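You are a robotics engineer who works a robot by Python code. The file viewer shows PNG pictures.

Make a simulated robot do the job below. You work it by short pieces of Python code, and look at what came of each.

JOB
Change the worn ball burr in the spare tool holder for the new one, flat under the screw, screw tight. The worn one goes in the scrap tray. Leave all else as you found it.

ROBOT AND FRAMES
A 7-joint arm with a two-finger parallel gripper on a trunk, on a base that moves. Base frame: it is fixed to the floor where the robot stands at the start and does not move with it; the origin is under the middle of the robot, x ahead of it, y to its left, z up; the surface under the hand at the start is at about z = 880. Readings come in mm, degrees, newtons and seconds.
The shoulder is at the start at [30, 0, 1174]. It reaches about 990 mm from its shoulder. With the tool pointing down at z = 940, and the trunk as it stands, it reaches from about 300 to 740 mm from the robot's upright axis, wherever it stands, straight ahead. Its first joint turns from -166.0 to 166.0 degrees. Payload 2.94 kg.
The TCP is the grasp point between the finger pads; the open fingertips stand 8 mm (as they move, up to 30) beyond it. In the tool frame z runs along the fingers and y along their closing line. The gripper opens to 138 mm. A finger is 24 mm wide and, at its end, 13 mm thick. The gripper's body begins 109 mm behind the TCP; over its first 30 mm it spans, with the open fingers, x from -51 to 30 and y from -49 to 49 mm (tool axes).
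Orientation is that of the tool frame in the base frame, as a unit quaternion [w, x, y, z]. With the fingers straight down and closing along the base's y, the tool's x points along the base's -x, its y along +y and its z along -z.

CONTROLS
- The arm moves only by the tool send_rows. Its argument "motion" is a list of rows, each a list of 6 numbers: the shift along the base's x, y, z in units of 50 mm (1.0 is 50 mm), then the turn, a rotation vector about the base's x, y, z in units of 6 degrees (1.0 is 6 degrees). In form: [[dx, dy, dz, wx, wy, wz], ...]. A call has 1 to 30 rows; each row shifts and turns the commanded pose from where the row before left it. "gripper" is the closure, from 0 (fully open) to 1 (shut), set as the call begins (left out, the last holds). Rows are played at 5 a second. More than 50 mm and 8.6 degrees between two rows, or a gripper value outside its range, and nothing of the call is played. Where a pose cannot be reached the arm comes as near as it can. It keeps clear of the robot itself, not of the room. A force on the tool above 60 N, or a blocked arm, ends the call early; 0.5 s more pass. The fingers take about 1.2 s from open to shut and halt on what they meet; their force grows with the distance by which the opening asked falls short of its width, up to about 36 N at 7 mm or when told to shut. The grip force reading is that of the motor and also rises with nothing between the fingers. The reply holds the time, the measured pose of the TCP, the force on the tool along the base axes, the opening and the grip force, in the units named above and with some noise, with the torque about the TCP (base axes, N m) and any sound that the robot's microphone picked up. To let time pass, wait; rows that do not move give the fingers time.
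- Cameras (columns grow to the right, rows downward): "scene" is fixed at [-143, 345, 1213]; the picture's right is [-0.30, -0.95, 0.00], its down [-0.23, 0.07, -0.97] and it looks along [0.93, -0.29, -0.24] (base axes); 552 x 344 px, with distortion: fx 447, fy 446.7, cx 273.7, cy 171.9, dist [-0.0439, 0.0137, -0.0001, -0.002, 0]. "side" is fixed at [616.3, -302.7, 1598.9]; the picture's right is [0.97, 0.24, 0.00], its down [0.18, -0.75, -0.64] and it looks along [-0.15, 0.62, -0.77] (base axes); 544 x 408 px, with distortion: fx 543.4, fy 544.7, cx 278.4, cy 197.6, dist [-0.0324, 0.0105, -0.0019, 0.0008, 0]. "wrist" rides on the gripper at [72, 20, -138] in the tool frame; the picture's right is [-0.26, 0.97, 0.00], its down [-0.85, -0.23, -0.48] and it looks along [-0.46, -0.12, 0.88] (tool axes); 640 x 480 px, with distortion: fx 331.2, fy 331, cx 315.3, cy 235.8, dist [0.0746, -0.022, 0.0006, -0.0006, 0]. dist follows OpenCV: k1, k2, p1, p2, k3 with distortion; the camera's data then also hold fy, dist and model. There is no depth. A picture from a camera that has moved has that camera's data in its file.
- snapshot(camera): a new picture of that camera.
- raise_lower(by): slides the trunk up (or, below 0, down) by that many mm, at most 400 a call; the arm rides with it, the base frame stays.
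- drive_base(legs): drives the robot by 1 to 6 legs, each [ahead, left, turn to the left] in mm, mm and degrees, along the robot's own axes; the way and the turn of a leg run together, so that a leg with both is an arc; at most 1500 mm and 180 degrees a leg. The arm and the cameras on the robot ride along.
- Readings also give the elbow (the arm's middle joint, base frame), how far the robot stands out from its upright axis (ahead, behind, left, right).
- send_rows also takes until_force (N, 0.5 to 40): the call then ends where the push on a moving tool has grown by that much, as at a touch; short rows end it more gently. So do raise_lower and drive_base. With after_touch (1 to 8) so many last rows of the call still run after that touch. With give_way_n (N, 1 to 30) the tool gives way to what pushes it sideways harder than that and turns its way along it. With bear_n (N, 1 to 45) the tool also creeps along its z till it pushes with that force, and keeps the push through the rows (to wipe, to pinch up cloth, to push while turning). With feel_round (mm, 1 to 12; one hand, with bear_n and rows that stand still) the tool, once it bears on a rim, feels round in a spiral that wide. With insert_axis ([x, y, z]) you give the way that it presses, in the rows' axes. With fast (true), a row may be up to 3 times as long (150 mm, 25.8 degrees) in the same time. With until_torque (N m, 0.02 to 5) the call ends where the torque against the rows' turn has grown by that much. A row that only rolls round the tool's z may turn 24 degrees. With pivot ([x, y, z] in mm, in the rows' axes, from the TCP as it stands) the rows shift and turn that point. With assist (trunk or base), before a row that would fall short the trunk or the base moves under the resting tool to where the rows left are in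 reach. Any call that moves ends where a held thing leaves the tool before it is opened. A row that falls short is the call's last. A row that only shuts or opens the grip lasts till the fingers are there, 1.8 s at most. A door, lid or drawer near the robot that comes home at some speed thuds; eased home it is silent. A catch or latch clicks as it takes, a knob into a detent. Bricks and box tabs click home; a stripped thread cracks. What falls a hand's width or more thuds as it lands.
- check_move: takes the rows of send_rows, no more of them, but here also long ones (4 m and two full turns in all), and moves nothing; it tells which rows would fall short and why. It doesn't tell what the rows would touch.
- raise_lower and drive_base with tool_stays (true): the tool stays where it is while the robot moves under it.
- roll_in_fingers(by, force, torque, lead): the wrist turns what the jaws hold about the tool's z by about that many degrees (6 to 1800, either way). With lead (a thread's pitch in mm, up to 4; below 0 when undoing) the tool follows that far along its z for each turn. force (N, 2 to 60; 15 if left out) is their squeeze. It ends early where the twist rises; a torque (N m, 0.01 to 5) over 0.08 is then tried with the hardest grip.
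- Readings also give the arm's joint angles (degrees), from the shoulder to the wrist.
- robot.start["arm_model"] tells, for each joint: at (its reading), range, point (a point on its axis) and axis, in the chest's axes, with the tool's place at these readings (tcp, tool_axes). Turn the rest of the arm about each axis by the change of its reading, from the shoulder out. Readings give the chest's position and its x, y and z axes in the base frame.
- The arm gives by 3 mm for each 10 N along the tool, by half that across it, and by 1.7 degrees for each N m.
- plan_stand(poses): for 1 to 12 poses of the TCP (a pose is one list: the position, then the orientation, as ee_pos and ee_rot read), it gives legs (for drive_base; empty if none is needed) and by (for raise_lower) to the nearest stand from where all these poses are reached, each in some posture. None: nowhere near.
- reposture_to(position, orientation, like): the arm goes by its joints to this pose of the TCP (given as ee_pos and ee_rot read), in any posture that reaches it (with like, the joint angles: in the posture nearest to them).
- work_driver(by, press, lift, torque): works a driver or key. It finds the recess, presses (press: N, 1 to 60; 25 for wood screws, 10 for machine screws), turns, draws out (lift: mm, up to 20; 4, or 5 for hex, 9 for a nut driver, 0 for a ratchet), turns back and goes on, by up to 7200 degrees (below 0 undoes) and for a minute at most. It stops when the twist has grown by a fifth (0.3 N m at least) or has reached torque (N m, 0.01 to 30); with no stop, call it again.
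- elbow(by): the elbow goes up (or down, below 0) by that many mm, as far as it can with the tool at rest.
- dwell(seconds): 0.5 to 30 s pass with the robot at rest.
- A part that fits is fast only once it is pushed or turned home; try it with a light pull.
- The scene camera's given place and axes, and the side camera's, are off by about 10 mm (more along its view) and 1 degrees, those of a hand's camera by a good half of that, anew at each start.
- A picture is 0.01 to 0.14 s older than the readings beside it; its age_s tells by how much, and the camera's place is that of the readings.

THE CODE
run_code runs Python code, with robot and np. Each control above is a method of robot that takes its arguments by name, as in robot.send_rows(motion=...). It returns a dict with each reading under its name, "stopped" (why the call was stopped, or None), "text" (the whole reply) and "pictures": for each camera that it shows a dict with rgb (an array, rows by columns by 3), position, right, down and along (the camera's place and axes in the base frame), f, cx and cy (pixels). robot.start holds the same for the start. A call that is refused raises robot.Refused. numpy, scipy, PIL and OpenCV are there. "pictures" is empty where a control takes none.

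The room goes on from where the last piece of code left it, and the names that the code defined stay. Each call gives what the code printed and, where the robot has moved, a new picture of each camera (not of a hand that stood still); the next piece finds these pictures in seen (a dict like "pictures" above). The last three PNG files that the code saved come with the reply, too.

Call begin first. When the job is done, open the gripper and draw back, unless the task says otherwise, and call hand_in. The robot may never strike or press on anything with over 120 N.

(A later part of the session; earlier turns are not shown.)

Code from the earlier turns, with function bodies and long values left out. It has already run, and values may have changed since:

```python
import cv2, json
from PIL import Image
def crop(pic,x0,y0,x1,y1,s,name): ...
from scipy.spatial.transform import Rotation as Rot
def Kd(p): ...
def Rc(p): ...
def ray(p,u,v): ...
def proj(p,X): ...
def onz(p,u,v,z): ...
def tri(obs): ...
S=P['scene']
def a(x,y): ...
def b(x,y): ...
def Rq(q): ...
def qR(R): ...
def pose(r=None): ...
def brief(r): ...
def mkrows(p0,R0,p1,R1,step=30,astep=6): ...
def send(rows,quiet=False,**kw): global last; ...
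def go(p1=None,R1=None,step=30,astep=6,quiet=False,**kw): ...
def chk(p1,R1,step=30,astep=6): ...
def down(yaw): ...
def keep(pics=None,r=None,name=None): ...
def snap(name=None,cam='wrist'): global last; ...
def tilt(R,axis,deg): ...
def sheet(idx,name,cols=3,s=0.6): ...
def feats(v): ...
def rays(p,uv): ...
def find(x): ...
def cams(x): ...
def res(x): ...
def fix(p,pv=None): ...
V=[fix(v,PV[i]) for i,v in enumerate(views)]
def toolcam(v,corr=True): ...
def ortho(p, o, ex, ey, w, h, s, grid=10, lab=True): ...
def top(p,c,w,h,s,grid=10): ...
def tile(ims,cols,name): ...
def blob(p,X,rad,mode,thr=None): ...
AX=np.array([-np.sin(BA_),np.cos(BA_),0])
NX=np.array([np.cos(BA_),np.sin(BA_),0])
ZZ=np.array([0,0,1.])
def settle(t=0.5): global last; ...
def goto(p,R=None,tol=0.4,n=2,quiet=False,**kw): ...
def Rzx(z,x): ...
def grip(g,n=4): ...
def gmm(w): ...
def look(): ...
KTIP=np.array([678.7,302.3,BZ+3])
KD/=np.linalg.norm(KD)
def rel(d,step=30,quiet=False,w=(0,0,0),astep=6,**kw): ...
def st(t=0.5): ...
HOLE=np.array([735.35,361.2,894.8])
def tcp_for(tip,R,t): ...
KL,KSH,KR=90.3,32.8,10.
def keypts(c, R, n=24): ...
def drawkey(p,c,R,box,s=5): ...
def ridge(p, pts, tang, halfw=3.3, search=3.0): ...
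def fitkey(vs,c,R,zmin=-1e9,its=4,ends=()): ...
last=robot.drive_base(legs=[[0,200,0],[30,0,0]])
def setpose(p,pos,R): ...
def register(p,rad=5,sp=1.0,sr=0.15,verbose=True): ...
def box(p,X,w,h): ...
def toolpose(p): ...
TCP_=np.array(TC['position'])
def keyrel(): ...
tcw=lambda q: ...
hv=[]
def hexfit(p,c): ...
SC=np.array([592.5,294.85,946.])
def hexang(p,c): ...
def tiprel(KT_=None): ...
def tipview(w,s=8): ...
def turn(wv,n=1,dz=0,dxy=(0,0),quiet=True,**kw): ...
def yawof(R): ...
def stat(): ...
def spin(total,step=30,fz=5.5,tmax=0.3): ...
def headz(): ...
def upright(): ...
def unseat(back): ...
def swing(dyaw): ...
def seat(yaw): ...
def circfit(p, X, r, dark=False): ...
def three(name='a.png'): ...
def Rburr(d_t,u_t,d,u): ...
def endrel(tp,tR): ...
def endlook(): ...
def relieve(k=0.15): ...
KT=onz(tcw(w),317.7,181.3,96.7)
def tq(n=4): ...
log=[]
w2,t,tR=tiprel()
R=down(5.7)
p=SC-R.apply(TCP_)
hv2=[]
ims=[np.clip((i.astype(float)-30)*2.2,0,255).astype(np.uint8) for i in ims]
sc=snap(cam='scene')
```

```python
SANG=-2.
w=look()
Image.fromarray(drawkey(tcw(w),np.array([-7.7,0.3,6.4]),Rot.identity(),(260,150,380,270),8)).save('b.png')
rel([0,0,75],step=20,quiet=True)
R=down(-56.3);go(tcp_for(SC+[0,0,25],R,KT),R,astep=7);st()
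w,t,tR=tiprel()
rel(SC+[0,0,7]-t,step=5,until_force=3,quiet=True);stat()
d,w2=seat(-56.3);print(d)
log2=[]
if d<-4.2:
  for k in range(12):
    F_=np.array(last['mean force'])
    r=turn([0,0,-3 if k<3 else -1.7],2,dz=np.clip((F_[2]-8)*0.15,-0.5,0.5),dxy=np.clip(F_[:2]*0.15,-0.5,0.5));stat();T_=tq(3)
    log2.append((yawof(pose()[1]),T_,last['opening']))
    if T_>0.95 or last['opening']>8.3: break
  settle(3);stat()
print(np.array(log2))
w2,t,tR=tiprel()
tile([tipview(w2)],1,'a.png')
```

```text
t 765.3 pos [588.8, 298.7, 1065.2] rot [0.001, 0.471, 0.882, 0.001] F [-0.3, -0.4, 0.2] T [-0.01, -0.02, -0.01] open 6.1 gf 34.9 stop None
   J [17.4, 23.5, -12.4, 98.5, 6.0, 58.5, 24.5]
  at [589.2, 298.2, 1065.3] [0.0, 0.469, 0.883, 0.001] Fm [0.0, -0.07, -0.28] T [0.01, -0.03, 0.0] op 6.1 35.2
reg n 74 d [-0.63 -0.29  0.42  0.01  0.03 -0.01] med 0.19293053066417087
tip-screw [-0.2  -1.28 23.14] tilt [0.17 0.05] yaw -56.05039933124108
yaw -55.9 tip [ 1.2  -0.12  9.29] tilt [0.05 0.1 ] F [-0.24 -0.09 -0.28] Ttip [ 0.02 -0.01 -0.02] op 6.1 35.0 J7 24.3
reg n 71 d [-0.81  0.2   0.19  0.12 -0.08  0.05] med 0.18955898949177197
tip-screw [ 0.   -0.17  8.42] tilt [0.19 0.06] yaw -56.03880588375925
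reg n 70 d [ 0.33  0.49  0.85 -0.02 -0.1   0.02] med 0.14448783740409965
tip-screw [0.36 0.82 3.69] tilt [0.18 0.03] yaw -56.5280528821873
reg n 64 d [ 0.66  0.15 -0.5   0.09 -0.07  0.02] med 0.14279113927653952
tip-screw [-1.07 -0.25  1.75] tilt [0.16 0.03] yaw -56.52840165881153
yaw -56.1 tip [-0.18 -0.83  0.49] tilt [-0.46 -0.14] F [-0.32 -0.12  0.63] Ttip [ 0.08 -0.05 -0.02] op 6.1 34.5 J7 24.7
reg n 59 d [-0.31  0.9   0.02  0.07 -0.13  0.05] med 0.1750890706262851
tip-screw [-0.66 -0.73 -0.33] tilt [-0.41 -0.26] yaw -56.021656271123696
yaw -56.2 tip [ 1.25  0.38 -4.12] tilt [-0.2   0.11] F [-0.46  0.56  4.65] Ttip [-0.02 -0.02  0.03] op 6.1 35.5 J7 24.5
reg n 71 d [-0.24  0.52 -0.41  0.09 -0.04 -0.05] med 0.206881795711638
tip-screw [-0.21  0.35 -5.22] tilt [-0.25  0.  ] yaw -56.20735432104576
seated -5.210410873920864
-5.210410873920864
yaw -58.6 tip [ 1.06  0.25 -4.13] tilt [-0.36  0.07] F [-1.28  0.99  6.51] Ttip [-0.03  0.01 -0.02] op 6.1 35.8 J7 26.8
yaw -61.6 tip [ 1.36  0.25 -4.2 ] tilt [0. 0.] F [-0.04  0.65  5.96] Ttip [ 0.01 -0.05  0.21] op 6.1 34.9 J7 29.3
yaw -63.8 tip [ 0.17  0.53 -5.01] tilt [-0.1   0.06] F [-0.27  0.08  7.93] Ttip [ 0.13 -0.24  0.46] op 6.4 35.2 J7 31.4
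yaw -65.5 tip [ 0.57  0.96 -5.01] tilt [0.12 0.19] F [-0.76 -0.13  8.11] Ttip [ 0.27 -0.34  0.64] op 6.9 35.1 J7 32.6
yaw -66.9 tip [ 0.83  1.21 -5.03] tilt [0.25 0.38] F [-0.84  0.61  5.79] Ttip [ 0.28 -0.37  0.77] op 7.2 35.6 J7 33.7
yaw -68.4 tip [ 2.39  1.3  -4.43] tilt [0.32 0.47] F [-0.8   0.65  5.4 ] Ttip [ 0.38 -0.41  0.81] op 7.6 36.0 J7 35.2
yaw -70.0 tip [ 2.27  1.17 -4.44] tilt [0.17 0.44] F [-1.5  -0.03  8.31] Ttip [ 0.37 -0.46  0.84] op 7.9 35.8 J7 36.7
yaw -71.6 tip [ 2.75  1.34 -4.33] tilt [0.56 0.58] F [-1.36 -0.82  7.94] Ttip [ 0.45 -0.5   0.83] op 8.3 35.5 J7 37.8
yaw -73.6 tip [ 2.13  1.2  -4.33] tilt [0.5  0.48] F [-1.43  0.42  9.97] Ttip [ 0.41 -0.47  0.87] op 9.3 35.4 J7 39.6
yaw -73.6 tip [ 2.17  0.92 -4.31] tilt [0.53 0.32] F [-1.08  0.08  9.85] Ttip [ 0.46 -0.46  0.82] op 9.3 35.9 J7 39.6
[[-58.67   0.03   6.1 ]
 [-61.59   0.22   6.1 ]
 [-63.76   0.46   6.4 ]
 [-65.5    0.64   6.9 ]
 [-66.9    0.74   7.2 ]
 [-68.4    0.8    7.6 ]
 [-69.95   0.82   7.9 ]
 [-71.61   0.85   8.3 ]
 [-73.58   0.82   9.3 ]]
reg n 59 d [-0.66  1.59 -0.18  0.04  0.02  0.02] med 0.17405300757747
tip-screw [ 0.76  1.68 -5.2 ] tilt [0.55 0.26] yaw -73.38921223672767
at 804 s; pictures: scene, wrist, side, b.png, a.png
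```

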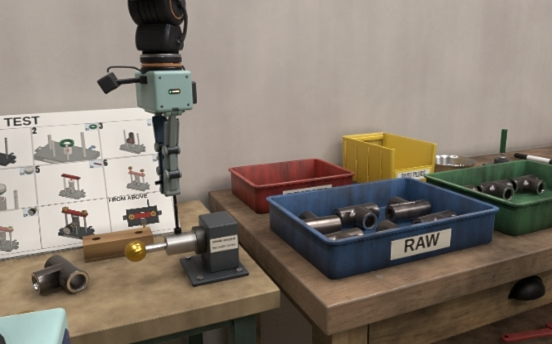

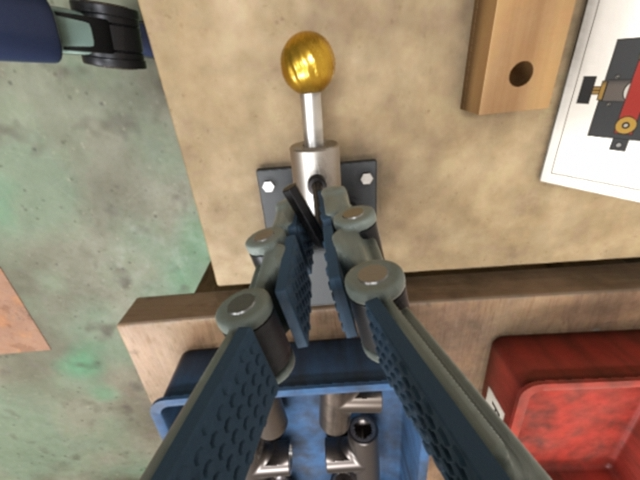

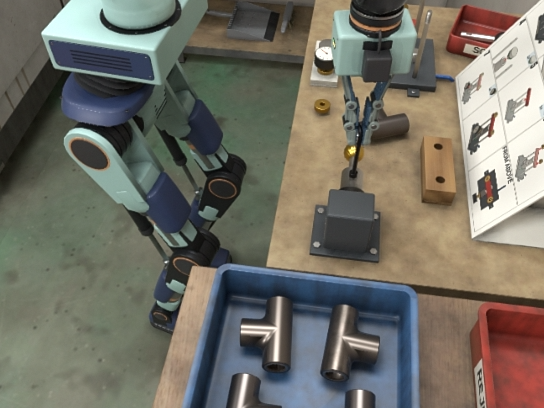

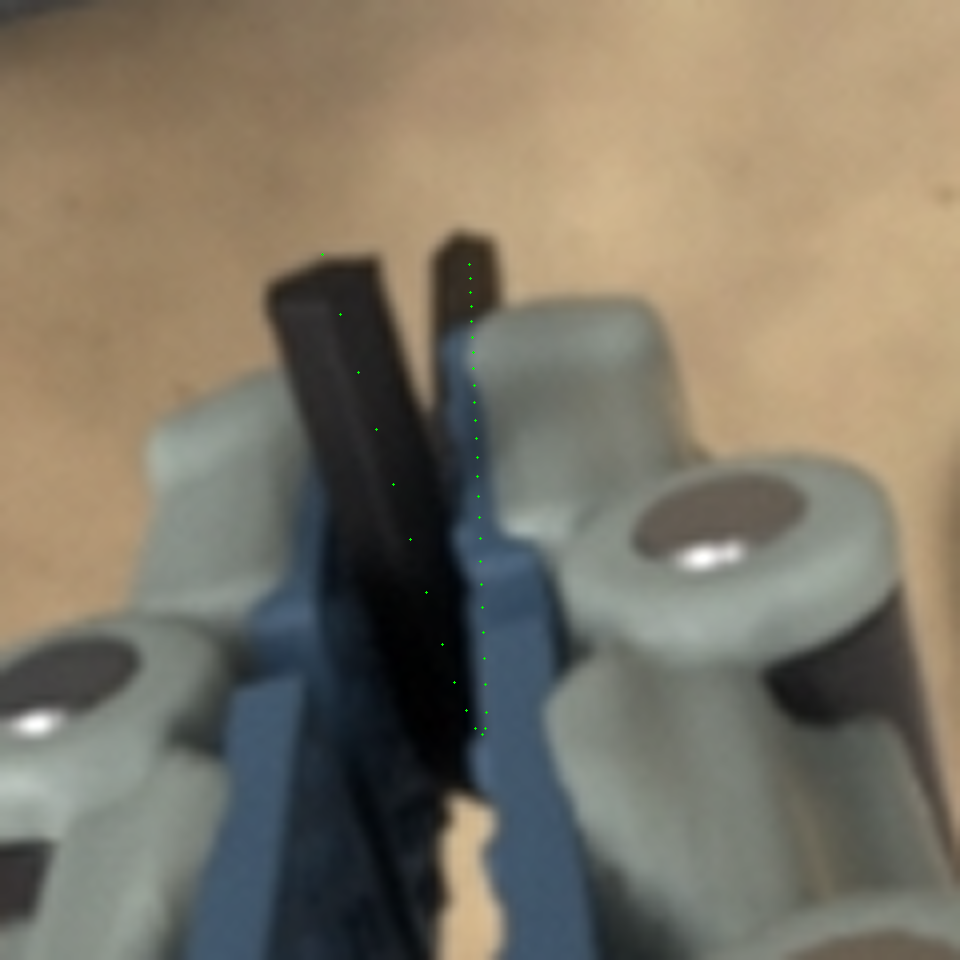

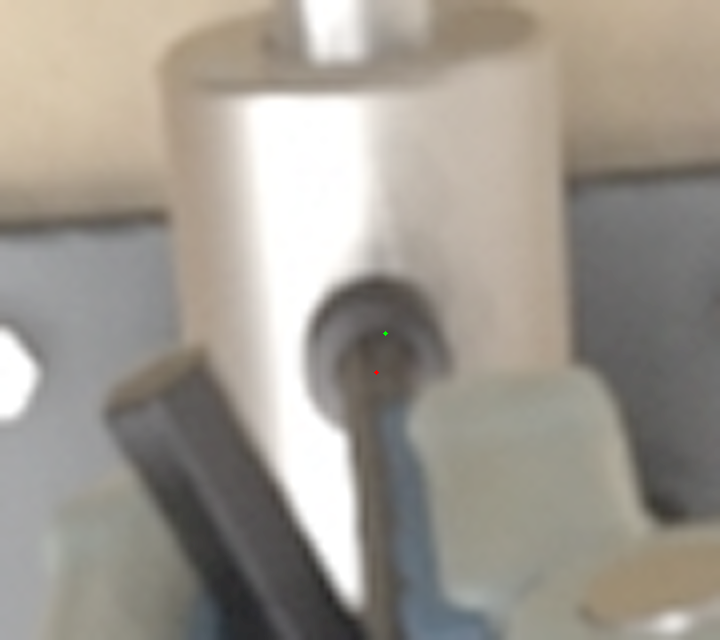

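```python
for k in range(10):
    F_=np.array(last['mean force'])
    r=turn([0,0,2.5],2,dz=np.clip((F_[2]-5)*0.15,-0.5,0.5),dxy=np.clip(F_[:2]*0.15,-0.5,0.5));stat()
    if last['ft_torque'][2]<0.07: break
turn([0,0,1.5],2);stat()
unseat(0)
rel([0,0,30],quiet=True);settle()
w=look()
Image.fromarray(drawkey(tcw(w),np.array([-7.7,0.3,6.4]),Rot.identity(),(260,150,380,270),8)).save('b.png')
DG=(NX+AX)/np.sqrt(2)
def Rlean2(l): l=np.radians(l);return Rzx(-np.sin(l)*DG-np.cos(l)*ZZ,[-0.04,0.95,-0.31])
RP=Rlean2(15);kz=RP.apply([0,0,1]);MID=HOLE-[0,0,14.5]
go(tcp_for([690,345,975],down(-80),KT),down(-80),astep=7)
go(tcp_for(MID-kz*45,RP,KT),RP,step=15,astep=5);st()
w=register(look());tp,tR=toolpose(w);t=tp+tR.apply(KT);print('tip',t,'err',MID-kz*45-t)
```

```text
yaw -71.4 tip [ 2.45  0.36 -4.39] tilt [0.55 0.17] F [0.62 0.07 7.02] Ttip [ 0.31 -0.36  0.74] op 8.4 36.2 J7 37.9
yaw -68.8 tip [ 3.3  -0.6  -4.69] tilt [0.77 0.31] F [ 0.93 -0.12  5.3 ] Ttip [ 0.22 -0.34  0.67] op 7.8 35.9 J7 35.3
yaw -66.6 tip [ 2.98 -1.14 -4.8 ] tilt [0.38 0.16] F [1.56 0.45 5.43] Ttip [ 0.16 -0.22  0.6 ] op 6.8 35.6 J7 33.4
yaw -64.4 tip [ 2.47 -1.11 -4.8 ] tilt [0. 0.] F [ 1.23 -0.44  3.1 ] Ttip [ 0.11 -0.22  0.4 ] op 6.1 35.5 J7 31.9
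yaw -62.1 tip [ 1.67 -0.58 -3.69] tilt [ 0.1  -0.06] F [ 0.95 -0.55  5.79] Ttip [ 0.07 -0.08  0.19] op 6.0 35.1 J7 30.0
yaw -60.0 tip [ 1.32 -0.63 -3.73] tilt [-0.36  0.07] F [-0.28  0.28  6.23] Ttip [-0.   -0.03  0.03] op 6.0 35.1 J7 28.1
yaw -58.6 tip [ 1.16 -0.55 -3.73] tilt [-0.36  0.07] F [-0.43  0.16  8.07] Ttip [-0.02 -0.08  0.01] op 6.0 34.3 J7 26.7
yaw -58.4 tip [ 1.22 -0.79 -3.7 ] tilt [-0.21 -0.14] F [0.31 0.34 2.43] Ttip [-0.05 -0.02  0.01] op 6.0 35.4 J7 26.7
None
yaw -58.7 tip [1.42 1.48 3.59] tilt [-0.31 -0.09] F [-0.24 -0.35 -0.04] Ttip [ 0.04 -0.03 -0.03] op 6.0 35.0 J7 27.0
t 817.8 pos [689.3, 350.3, 1072.0] rot [0.001, 0.643, 0.766, -0.002] F [0.5, -0.3, -0.9] T [-0.04, 0.0, 0.01] open 6.0 gf 35.3 stop None
   J [7.5, 34.6, -15.4, 80.1, 9.2, 66.6, 56.3]
t 819.6 pos [756.7, 395.8, 1016.7] rot [0.014, 0.699, 0.703, -0.127] F [-0.5, 0.4, -0.5] T [-0.02, -0.03, -0.01] open 6.0 gf 35.2 stop None
   J [-3.0, 54.6, -20.3, 56.0, 3.6, 78.4, 79.0]
  at [756.8, 395.9, 1016.4] [0.014, 0.699, 0.703, -0.127] Fm [-0.5, -0.19, -0.68] T [-0.03, -0.01, -0.02] op 6.0 35.1
reg n 29 d [-1.22 -1.27 -0.1  -0.1  -0.09  0.03] med 0.46305530324082156
tip [739.5  371.05 924.1 ] err [ 3.23 -0.83 -0.33]
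at 820 s; pictures: scene, wrist, side, b.png
```

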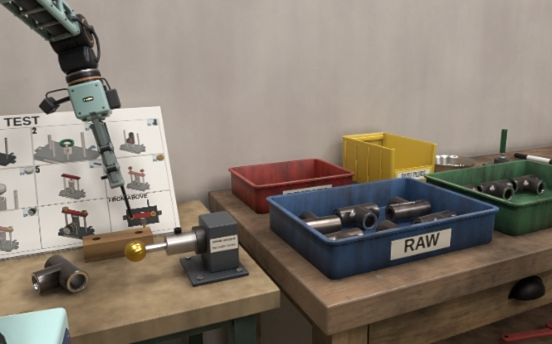

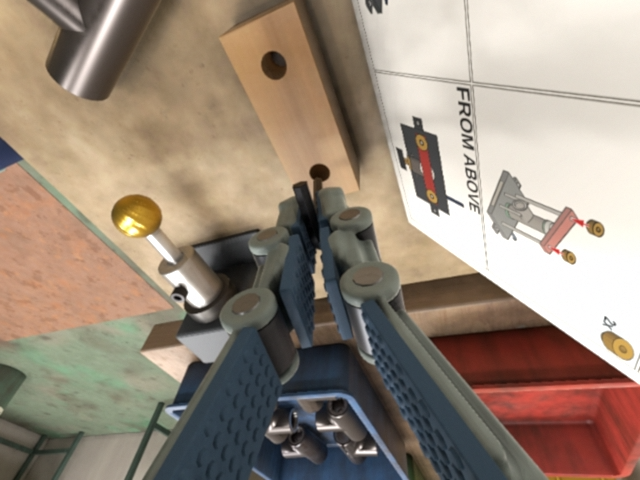

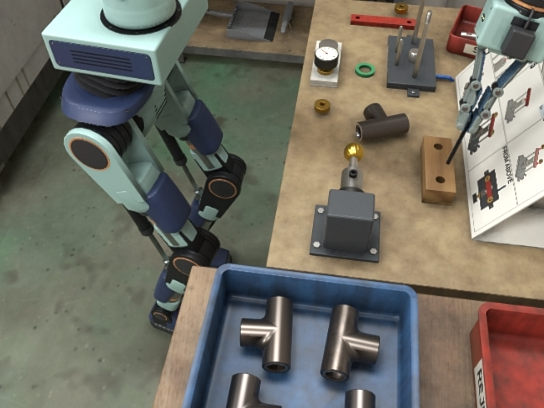

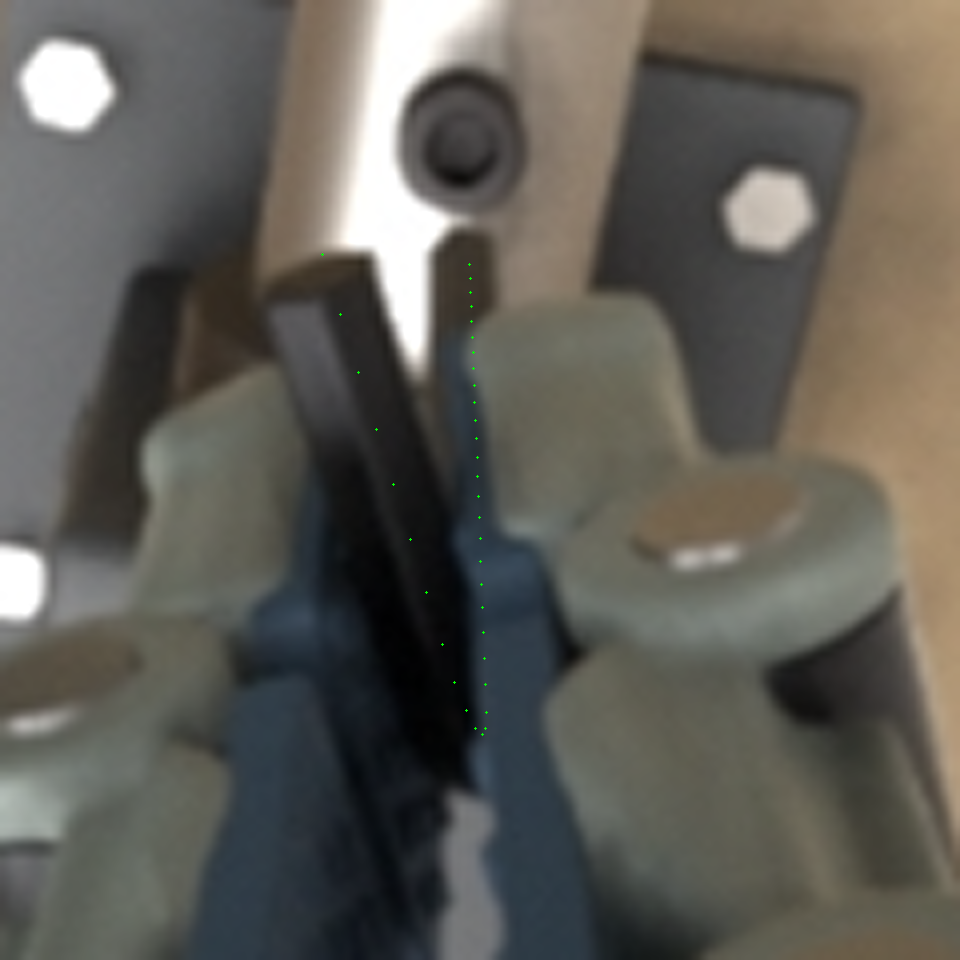

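```python
rel(MID-kz*22-t-[0.7,0,0],step=5,until_force=3);st()
w=register(look());tp,tR=toolpose(w);t=tp+tR.apply(KT);print('err',MID-kz*22-t)
rel(MID+kz*8-t,step=4,until_force=3);st()
rel(kz*9,step=1,until_force=3);st()
w=register(look());tp,tR=toolpose(w);t=tp+tR.apply(KT);print('tip-hole',t-HOLE)
p0,R0=pose();wv=(Rlean2(21)*RP.inv()).as_rotvec(degrees=True)
send([list(map(float,np.r_[0,0,0,wv/4/6]))]*4,pivot=list(map(float,R0.apply(KT-[0,0,14]))),until_force=2);st()
grip(gmm(12),3);grip(gmm(30),3)
kz=Rlean2(21).apply([0,0,1])
rel(-kz*50,step=8,until_force=3);st()
rel([0,0,35],quiet=True)
kv=[]
go([740,400,1030],down(-45),gripper=0.1,astep=6);st();kv.append(register(look()))
go([735,345,1025],down(45),astep=8);st();kv.append(register(look()))
go([700,350,1025],tilt(down(0),[0,1,0],-10),astep=7);st();kv.append(register(look()))
KC=np.array([755.67,384.25,949.78]);KRw=Rlean2(24)
tile([drawkey(p,KC,KRw,box(p,KC+KRw.apply([8,0,20]),150,150),3) for p in kv],3,'b.png')
KC,KRw=fitkey(kv,KC,KRw,zmin=898,its=5)
print(KC,KRw.as_matrix().T,'tip',KC+KRw.apply([0,0,KL]))
tile([drawkey(p,KC,KRw,box(p,KC+KRw.apply([8,0,20]),150,150),3) for p in kv],3,'a.png')
```

```text
t 821.4 pos [756.1, 389.7, 994.2] rot [0.014, 0.699, 0.703, -0.127] F [-0.2, 0.1, -0.4] T [0.01, -0.03, 0.0] open 6.0 gf 34.5 stop None
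   J [-2.4, 56.1, -20.1, 57.0, 3.9, 75.8, 78.7]
  at [756.1, 389.8, 994.7] [0.014, 0.699, 0.703, -0.127] Fm [0.19, -0.2, -0.1] T [0.02, -0.01, 0.03] op 6.0 35.2
reg n 31 d [-1.68  0.12  0.42  0.04 -0.13  0.06] med 0.6391703072037558
err [-0.42  0.96 -0.07]
t 824.0 pos [748.9, 384.0, 965.5] rot [0.014, 0.699, 0.703, -0.127] F [0.1, 0.2, -0.5] T [-0.01, -0.01, -0.02] open 6.0 gf 35.1 stop None
   J [-2.4, 56.8, -20.0, 60.7, 4.0, 71.5, 78.6]
  at [749.0, 384.2, 965.3] [0.014, 0.699, 0.703, -0.127] Fm [0.03, 0.02, -0.12] T [0.0, 0.01, -0.02] op 6.0 35.1
t 827.1 pos [747.3, 384.4, 957.9] rot [0.014, 0.699, 0.703, -0.127] F [0.7, 1.6, 0.1] T [0.01, 0.01, 0.01] open 6.0 gf 35.3 stop stopped in row 9: the force on the tool changed by as much as was asked; the commanded pose now lies on the row's line, as far along as the tool got
   J [-2.3, 57.3, -20.0, 61.2, 4.1, 70.5, 78.6]
  at [747.3, 384.4, 957.9] [0.014, 0.699, 0.703, -0.127] Fm [-0.27, 0.64, 0.35] T [-0.03, -0.01, 0.02] op 6.0 34.8
reg n 26 d [-1.18  0.02  0.69 -0.04  0.04  0.14] med 0.5856385320574731
tip-hole [ -3.78  -2.51 -29.81]
t 829.4 pos [753.3, 389.3, 954.5] rot [0.021, 0.694, 0.698, -0.177] F [-0.8, -1.6, 0.9] T [-0.07, 0.03, 0.01] open 6.0 gf 34.7 stop stopped in row 4: the force on the tool changed by as much as was asked; the commanded pose now lies on the row's line, as far along as the tool got
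   J [-4.4, 62.1, -21.7, 53.9, 1.6, 76.7, 81.6]
  at [753.0, 389.5, 954.6] [0.021, 0.693, 0.698, -0.177] Fm [0.29, -1.77, -0.07] T [-0.13, -0.05, 0.04] op 6.0 35.5
opening 12.2 gf 0.1 F [0.28, -0.1, 0.19]
opening 30.2 gf 0.1 F [0.14, -0.15, 0.15]
t 835.2 pos [765.3, 401.6, 1000.4] rot [0.019, 0.697, 0.695, -0.174] F [-0.2, 0.2, 0.7] T [0.01, 0.04, -0.03] open 30.2 gf 0.1 stop None
   J [-4.4, 61.2, -21.8, 47.3, 1.8, 84.0, 81.8]
  at [765.1, 401.5, 1000.0] [0.019, 0.697, 0.695, -0.174] Fm [-0.23, -0.13, 0.22] T [0.01, -0.01, 0.01] op 30.2 0.0
t 838.8 pos [740.7, 401.4, 1030.3] rot [0.0, 0.382, 0.924, -0.006] F [0.5, -0.7, 0.3] T [0.02, 0.04, -0.02] open 124.3 gf 0.0 stop None
   J [7.2, 42.7, -7.1, 72.3, 4.6, 65.4, 31.0]
  at [740.6, 401.3, 1030.6] [0.0, 0.382, 0.924, -0.005] Fm [-0.04, -0.44, -0.37] T [-0.02, 0.01, 0.01] op 124.3 0.0
reg n 97 d [-0.3  -0.29 -0.41 -0.05  0.05 -0.  ] med 0.32185771208887104
t 842.1 pos [736.2, 343.2, 1023.1] rot [-0.001, -0.384, 0.923, 0.001] F [1.1, 0.2, 0.4] T [0.0, 0.04, 0.02] open 124.3 gf 0.0 stop None
   J [23.9, 45.0, 11.9, 69.8, -9.2, 66.2, -56.6]
  at [736.3, 343.3, 1023.2] [0.0, -0.383, 0.924, -0.001] Fm [0.17, -0.53, -0.1] T [0.0, 0.0, -0.03] op 124.3 0.1
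reg n 120 d [-2.04 -0.56 -0.15 -0.03 -0.14 -0.04] med 0.25341443371942773
t 844.4 pos [698.1, 352.9, 1026.2] rot [0.09, 0.001, 0.996, 0.002] F [0.5, -0.2, 0.0] T [-0.02, 0.05, 0.01] open 124.3 gf 0.1 stop None
   J [21.9, 31.5, 4.0, 92.9, 1.8, 45.9, -19.3]
  at [698.4, 352.8, 1026.0] [0.089, 0.0, 0.996, 0.002] Fm [-0.12, 0.14, -0.37] T [0.02, -0.03, 0.02] op 124.3 0.2
reg n 116 d [-0.45 -0.09 -0.99  0.08 -0.08 -0.02] med 0.2122163126494172
n 76 med res 0.12854505637514366
[755.79 384.34 949.75] [[-0.04  0.95 -0.31]
 [ 0.96 -0.05 -0.28]
 [-0.28 -0.31 -0.91]] tip [730.62 356.12 867.75]
at 845 s; pictures: scene, wrist, side, b.png, a.png
```

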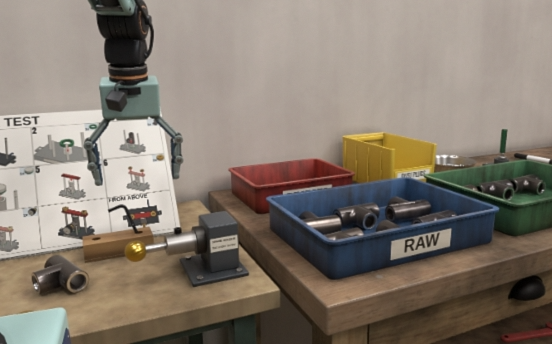

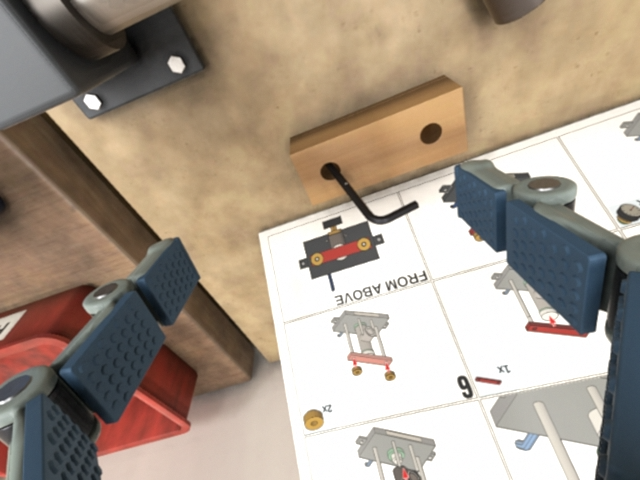

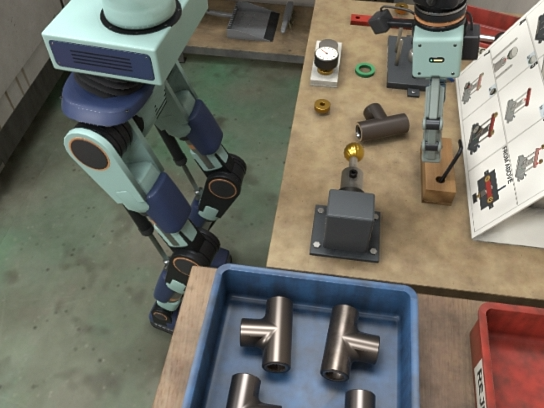

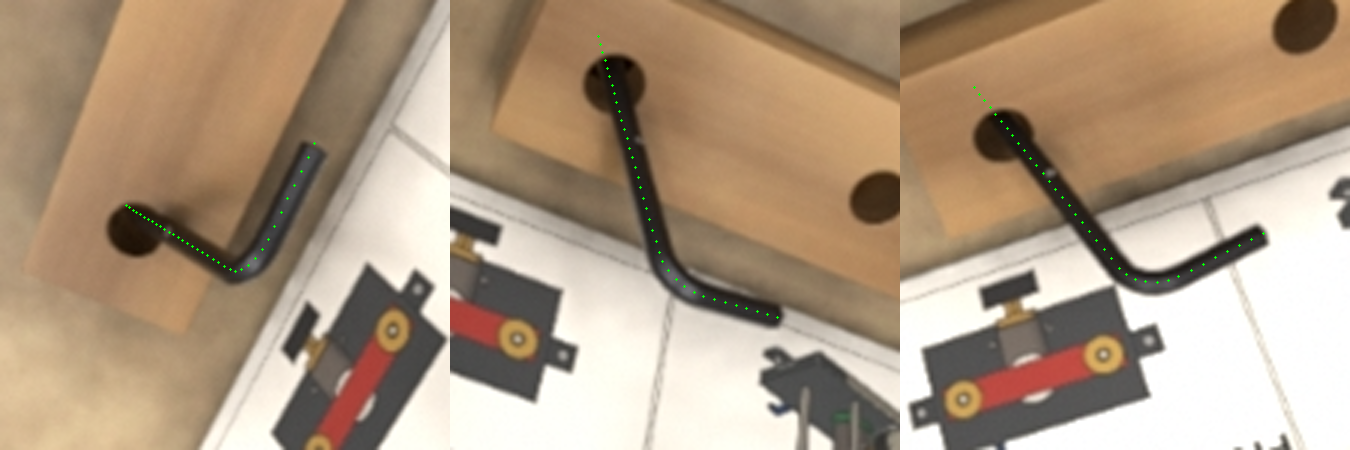

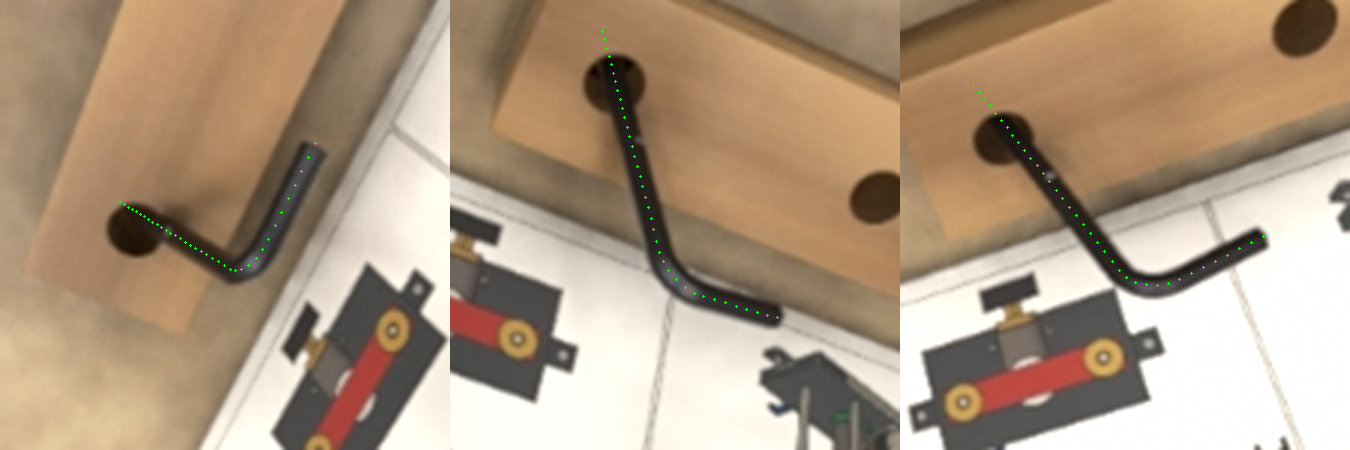

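```python
kx,ky,kz=KRw.as_matrix().T
ph,th=np.radians(12),np.radians(20)
n=np.cos(ph)*ky-np.sin(ph)*kx
RL=Rzx(np.cos(th)*n+np.sin(th)*kz,kz);zl=RL.apply([0,0,1])
GK=KC+kz*31;PL=GK-zl*25.5;print(PL,zl)
go([690,380,1060],down(-20),gripper=gmm(26),astep=6)
p0,R0=pose()
print(robot.check_move(motion=mkrows(p0,R0,PL-zl*35+[0,0,60],RL)+mkrows(PL-zl*35+[0,0,60],RL,PL-zl*35,RL)+mkrows(PL-zl*35,RL,PL,RL))['text'])
go(PL-zl*35+[0,0,60],RL,astep=4);st();print(last['elbow'])
go(PL-zl*30,RL,step=8,until_force=4);st()
w=register(look());tp,tR=toolpose(w);k=tR.inv().apply(GK-tp);print('grip point in tool',k)
tile([drawkey(w,KC,KRw,(220,110,420,330),4)],1,'a.png')
```

```text
[726.88 383.27 934.46] [ 0.79 -0.34 -0.5 ]
t 846.1 pos [690.2, 379.3, 1061.8] rot [-0.003, 0.172, 0.985, -0.001] F [0.7, 0.3, 0.5] T [0.0, 0.0, 0.03] open 26.6 gf 0.0 stop None
   J [13.4, 33.8, -2.1, 82.1, 1.1, 64.4, 4.5]
every row is in reach
t 849.7 pos [699.0, 394.4, 1010.8] rot [0.458, -0.012, 0.866, -0.2] F [-0.2, 0.0, -0.6] T [-0.04, 0.03, 0.01] open 26.6 gf 0.0 stop None
   J [-45.9, 48.8, -59.2, 135.3, -7.7, -40.0, 25.9]
  at [699.0, 394.4, 1010.8] [0.457, -0.012, 0.867, -0.2] Fm [0.04, -0.17, 0.2] T [0.01, 0.03, 0.0] op 26.6 0.1
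[365.2, 702.1, 1396.0]
t 853.1 pos [703.0, 394.7, 950.3] rot [0.456, -0.014, 0.866, -0.204] F [-0.2, -1.0, -0.8] T [0.03, -0.03, -0.05] open 26.6 gf 0.0 stop None
   J [-42.6, 59.9, -53.1, 132.6, -1.1, -45.6, 28.1]
  at [703.1, 394.9, 950.1] [0.456, -0.014, 0.866, -0.204] Fm [0.15, -0.35, -0.3] T [0.02, 0.02, 0.0] op 26.6 0.0
reg n 22 d [-0.18 -1.46  0.17  0.02 -0.09  0.03] med 0.26253364318347394
grip point in tool [-1.15 -1.12 55.98]
at 854 s; pictures: scene, wrist, side, a.png
```

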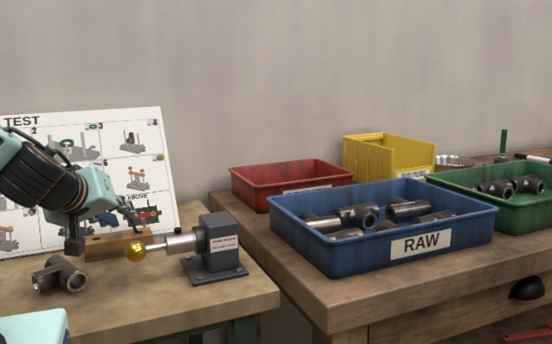

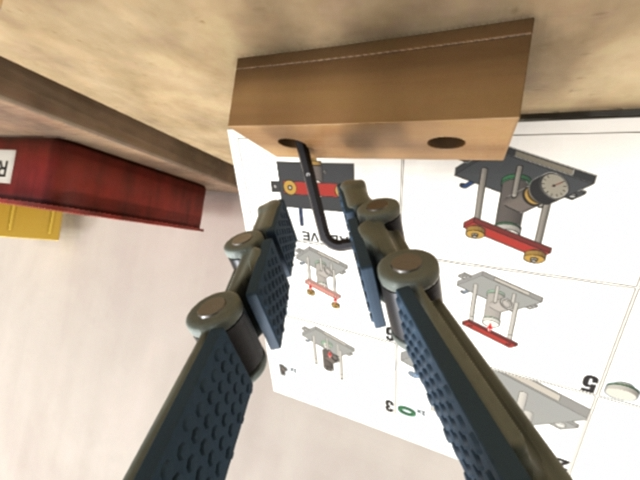

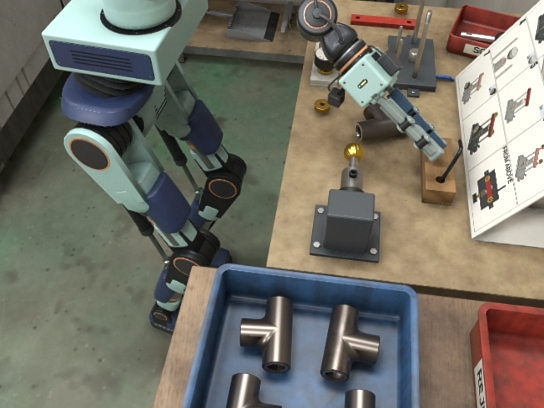

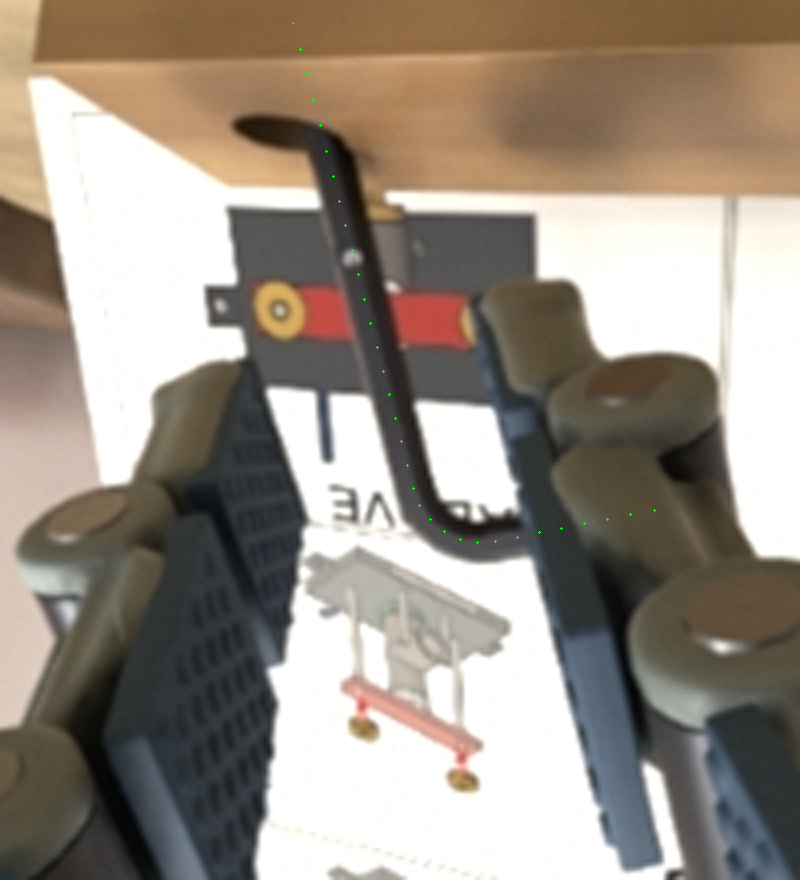

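```python
rel(tR.apply(k-[0,-0.5,25]),step=4,until_force=3);st()
w=register(look());tp,tR=toolpose(w);k=tR.inv().apply(GK-tp);print('grip point in tool',k)
if abs(k[1]+0.3)>1.3 or abs(k[2]-25)>1.8:
    rel(tR.apply(k-[k[0],-0.3,25])*0.8,quiet=True);st()
    w=register(look());tp,tR=toolpose(w);k=tR.inv().apply(GK-tp);print('grip point in tool',k)
grip(gmm(12),3);grip(gmm(3),5);st()
w1=register(look());tp,tR=toolpose(w1)
KC_t=tR.inv().apply(KC-tp);KR_t=tR.inv()*KRw
rel(-kz*14-DG*1.2,step=2,until_force=4);st()
rel([0,0,35],step=5,until_force=4);st()
w2=look()
tile([drawkey(tcw(q),KC_t,KR_t,(220,80,420,300),4) for q in (w1,w2)],2,'a.png')
crop(snap(cam='side'),380,80,500,200,7,'b.png')
```

```text
t 855.8 pos [729.4, 383.4, 933.5] rot [0.455, -0.014, 0.867, -0.203] F [0.9, 0.0, -0.1] T [0.0, -0.01, -0.01] open 26.6 gf 0.2 stop None
   J [-38.6, 62.6, -51.5, 126.9, -1.5, -44.2, 28.5]
  at [729.0, 383.5, 934.0] [0.455, -0.014, 0.866, -0.204] Fm [-0.45, 0.14, 0.0] T [0.04, 0.02, 0.0] op 26.6 0.1
reg n 15 d [ 0.34 -0.87 -0.    0.02 -0.11 -0.01] med 0.3419482133742804
grip point in tool [ 0.39  0.39 24.01]
opening 12.3 gf 0.1 F [0.22, -0.5, -0.13]
opening 6.8 gf 31.9 F [0.85, 2.56, 0.2]
  at [728.9, 383.5, 934.0] [0.457, -0.017, 0.867, -0.199] Fm [0.94, 2.58, 0.12] T [0.14, -0.03, 0.05] op 6.8 32.1
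few matches 7
t 862.1 pos [733.2, 385.5, 945.4] rot [0.456, -0.017, 0.866, -0.202] F [-0.2, -0.4, 0.1] T [0.0, 0.03, -0.02] open 6.8 gf 32.0 stop None
   J [-39.6, 61.0, -52.9, 127.4, -3.5, -43.4, 29.1]
  at [733.3, 385.5, 945.5] [0.456, -0.017, 0.866, -0.202] Fm [0.26, -0.35, -0.62] T [0.04, 0.01, -0.02] op 6.8 31.8
t 864.4 pos [732.7, 386.0, 982.3] rot [0.456, -0.017, 0.866, -0.202] F [0.2, -0.5, -0.4] T [0.02, 0.01, -0.03] open 6.8 gf 31.9 stop None
   J [-40.8, 54.6, -55.6, 128.6, -7.3, -40.0, 27.8]
  at [732.7, 386.0, 982.1] [0.456, -0.017, 0.866, -0.202] Fm [-0.29, -0.14, -0.12] T [-0.04, -0.01, -0.03] op 6.8 31.9
at 865 s; pictures: scene, wrist, side, a.png, b.png
```

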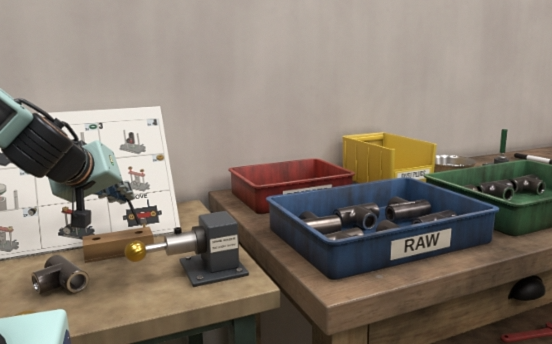

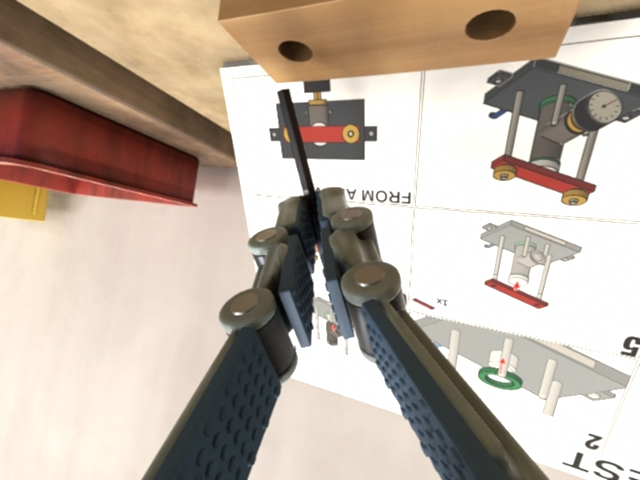

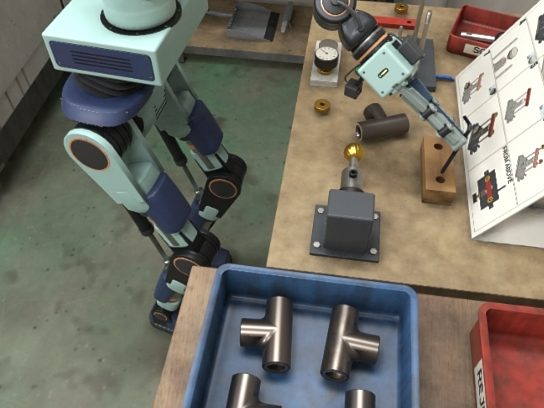

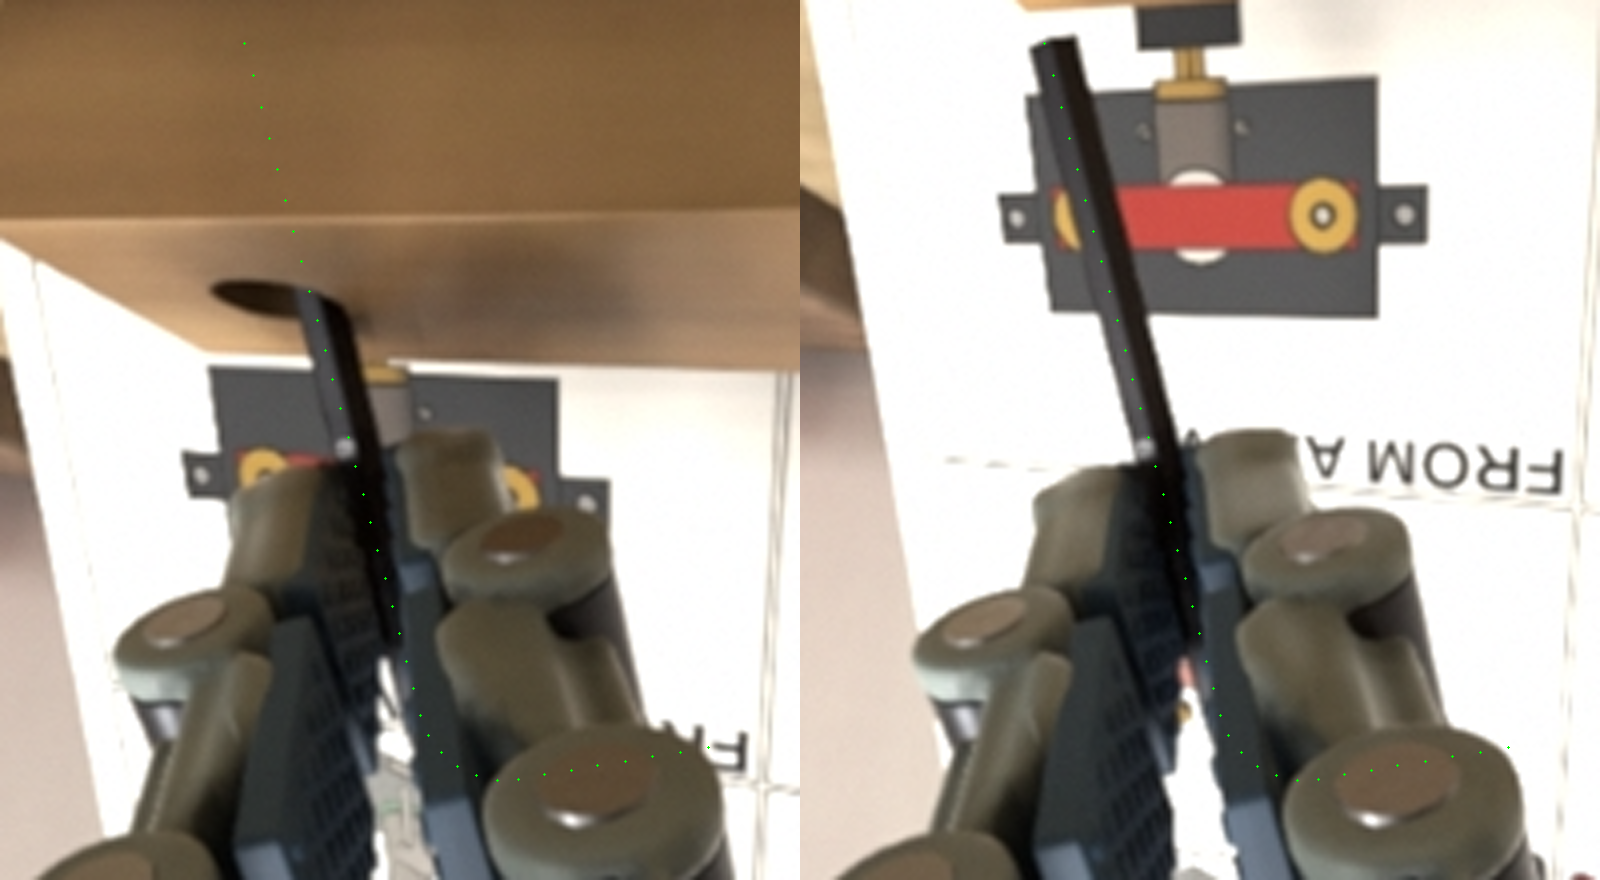

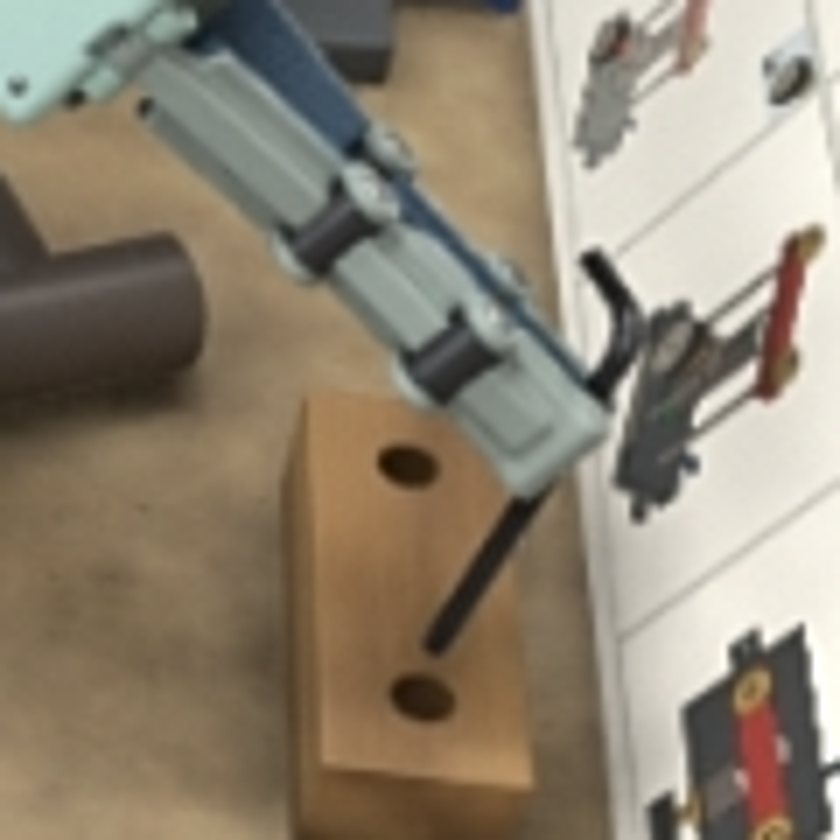

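```python
KD_t=KR_t.apply([0,0,1]);KT2=KC_t+KD_t*KL+[0,1,0];print(KD_t,KT2)
U_t=np.cross(KD_t,[0,1,0]);U_t*=-np.sign(U_t[2]);U_t/=np.linalg.norm(U_t)
RK2=Rburr(KD_t,U_t,KD,ZZ);print(RK2.apply([0,0,1]))
PK2=tcp_for(KTIP+[0,0,6.5],RK2,KT2);print(PK2)
rel([-15,0,55],step=15,quiet=True)
go([675,350,1060],down(-25),astep=4)
p0,R0=pose()
print(robot.check_move(motion=mkrows(p0,R0,PK2+[0,10,130],RK2)+mkrows(PK2+[0,10,130],RK2,PK2,RK2))['text'])
go(PK2+[0,10,130],RK2,astep=5);st()
go(PK2+[0,0,25],RK2,step=10,until_force=4);st()
w=register(look());tp,tR=toolpose(w);print('tip err',tp+tR.apply(KT2)-KTIP)
```

```text
[ 0.94 -0.    0.34] [56.39  0.26 43.87]
[-0.1   0.32 -0.94]
[699.1  237.56 891.5 ]
t 869.9 pos [674.2, 348.0, 1058.5] rot [0.001, 0.216, 0.976, -0.003] F [0.0, -0.1, -1.2] T [0.01, -0.01, 0.0] open 6.8 gf 32.1 stop None
   J [22.1, 32.3, 5.4, 84.9, -3.6, 62.7, 9.5]
every row is in reach
t 872.5 pos [698.2, 249.1, 1021.1] rot [-0.139, 0.579, 0.796, 0.104] F [0.0, -0.1, 0.4] T [-0.03, 0.01, 0.01] open 6.8 gf 31.7 stop None
   J [32.3, 59.9, -0.3, 43.6, 13.1, 91.9, 38.6]
  at [698.4, 248.7, 1020.7] [-0.139, 0.578, 0.797, 0.103] Fm [0.12, 0.03, -0.5] T [-0.03, 0.0, 0.0] op 6.8 32.0
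t 877.6 pos [699.0, 237.4, 917.5] rot [-0.139, 0.582, 0.795, 0.101] F [-0.1, 0.3, 0.9] T [0.01, -0.03, 0.0] open 6.8 gf 31.8 stop None
   J [32.8, 68.2, -0.6, 44.4, 13.1, 83.1, 36.2]
  at [699.1, 237.3, 917.6] [-0.138, 0.581, 0.796, 0.1] Fm [0.21, -0.16, 0.03] T [0.01, -0.04, 0.02] op 6.8 31.6
few matches 7
tip err [ 0.1  -0.51 32.96]
at 878 s; pictures: scene, wrist, side
```

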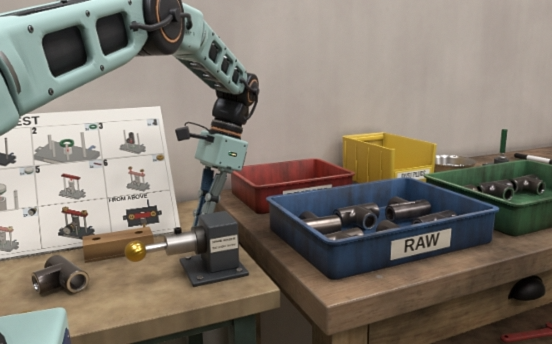

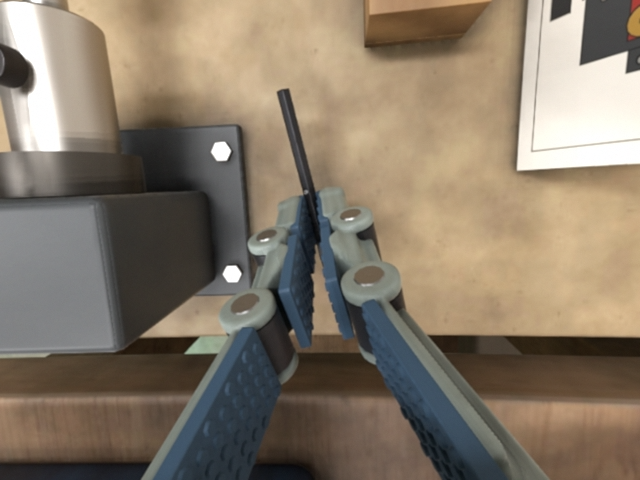

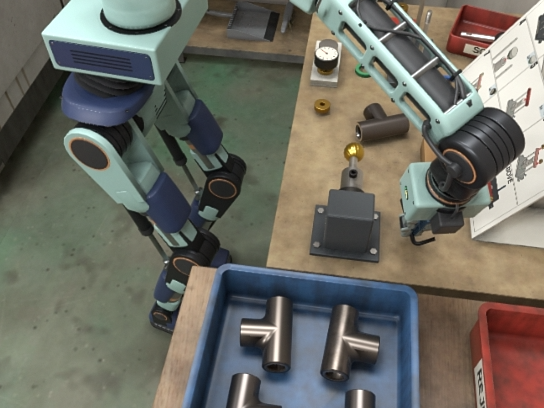

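```python
rel([0,0,-20],step=4,until_force=3);st()
if not last['stopped']:
    rel([0,0,-11],step=0.8,until_force=3);st()
grip(gmm(10.5),3);grip(gmm(20),3)
rel([0,0,45],step=6,until_force=3);st()
w=look()
rel([0,20,70],step=20,quiet=True)
go([640,300,1040],down(10),gripper=0.0,astep=6);st()
w2=register(look())
tile([top(V[2],[710,260,862.5],90,120,5),top(w2,[710,260,862.5],90,120,5)],2,'a.png')
```

```text
t 879.6 pos [701.4, 238.0, 896.9] rot [-0.139, 0.581, 0.795, 0.101] F [-0.4, 0.3, -0.6] T [0.01, 0.01, -0.01] open 6.8 gf 32.1 stop None
   J [32.8, 70.4, -0.6, 43.6, 13.2, 81.7, 35.9]
  at [701.1, 237.9, 896.9] [-0.139, 0.581, 0.796, 0.101] Fm [0.22, -0.38, -0.2] T [-0.01, 0.02, 0.02] op 6.8 32.0
t 883.3 pos [701.2, 238.1, 890.3] rot [-0.139, 0.581, 0.796, 0.101] F [0.2, 0.4, 0.0] T [0.02, 0.04, 0.0] open 6.8 gf 31.7 stop stopped in row 13: the force on the tool changed by as much as was asked; the commanded pose now lies on the row's line, as far along as the tool got
   J [32.8, 71.0, -0.6, 43.4, 13.2, 81.2, 35.8]
  at [701.2, 238.1, 890.3] [-0.139, 0.581, 0.796, 0.101] Fm [0.36, 0.13, 0.54] T [0.02, 0.0, 0.02] op 6.8 31.6
opening 10.0 gf 0.1 F [0.68, 0.77, 1.29]
opening 19.5 gf 0.0 F [-0.16, 0.15, 3.69]
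t 893.5 pos [700.7, 239.6, 934.7] rot [-0.138, 0.581, 0.795, 0.101] F [-0.3, 0.2, 0.7] T [-0.03, -0.01, 0.0] open 20.2 gf 0.0 stop None
   J [32.7, 67.1, -0.7, 43.9, 13.2, 84.6, 36.6]
  at [700.6, 239.5, 934.6] [-0.138, 0.581, 0.795, 0.101] Fm [0.15, -0.16, -0.09] T [0.03, -0.03, 0.0] op 20.2 0.0
t 898.8 pos [638.7, 298.3, 1039.1] rot [-0.002, -0.085, 0.996, -0.002] F [-0.8, 0.5, -0.2] T [-0.01, -0.02, 0.02] open 138.0 gf 0.0 stop None
   J [32.4, 32.1, 10.9, 89.4, -6.9, 59.1, -29.0]
  at [638.9, 298.6, 1039.1] [-0.002, -0.085, 0.996, -0.002] Fm [0.23, -0.17, -0.18] T [-0.01, 0.05, 0.0] op 138.0 0.0
reg n 165 d [ 0.2   1.54  0.24  0.   -0.11 -0.02] med 0.2158051115361559
at 899 s; pictures: scene, wrist, side, a.png
```

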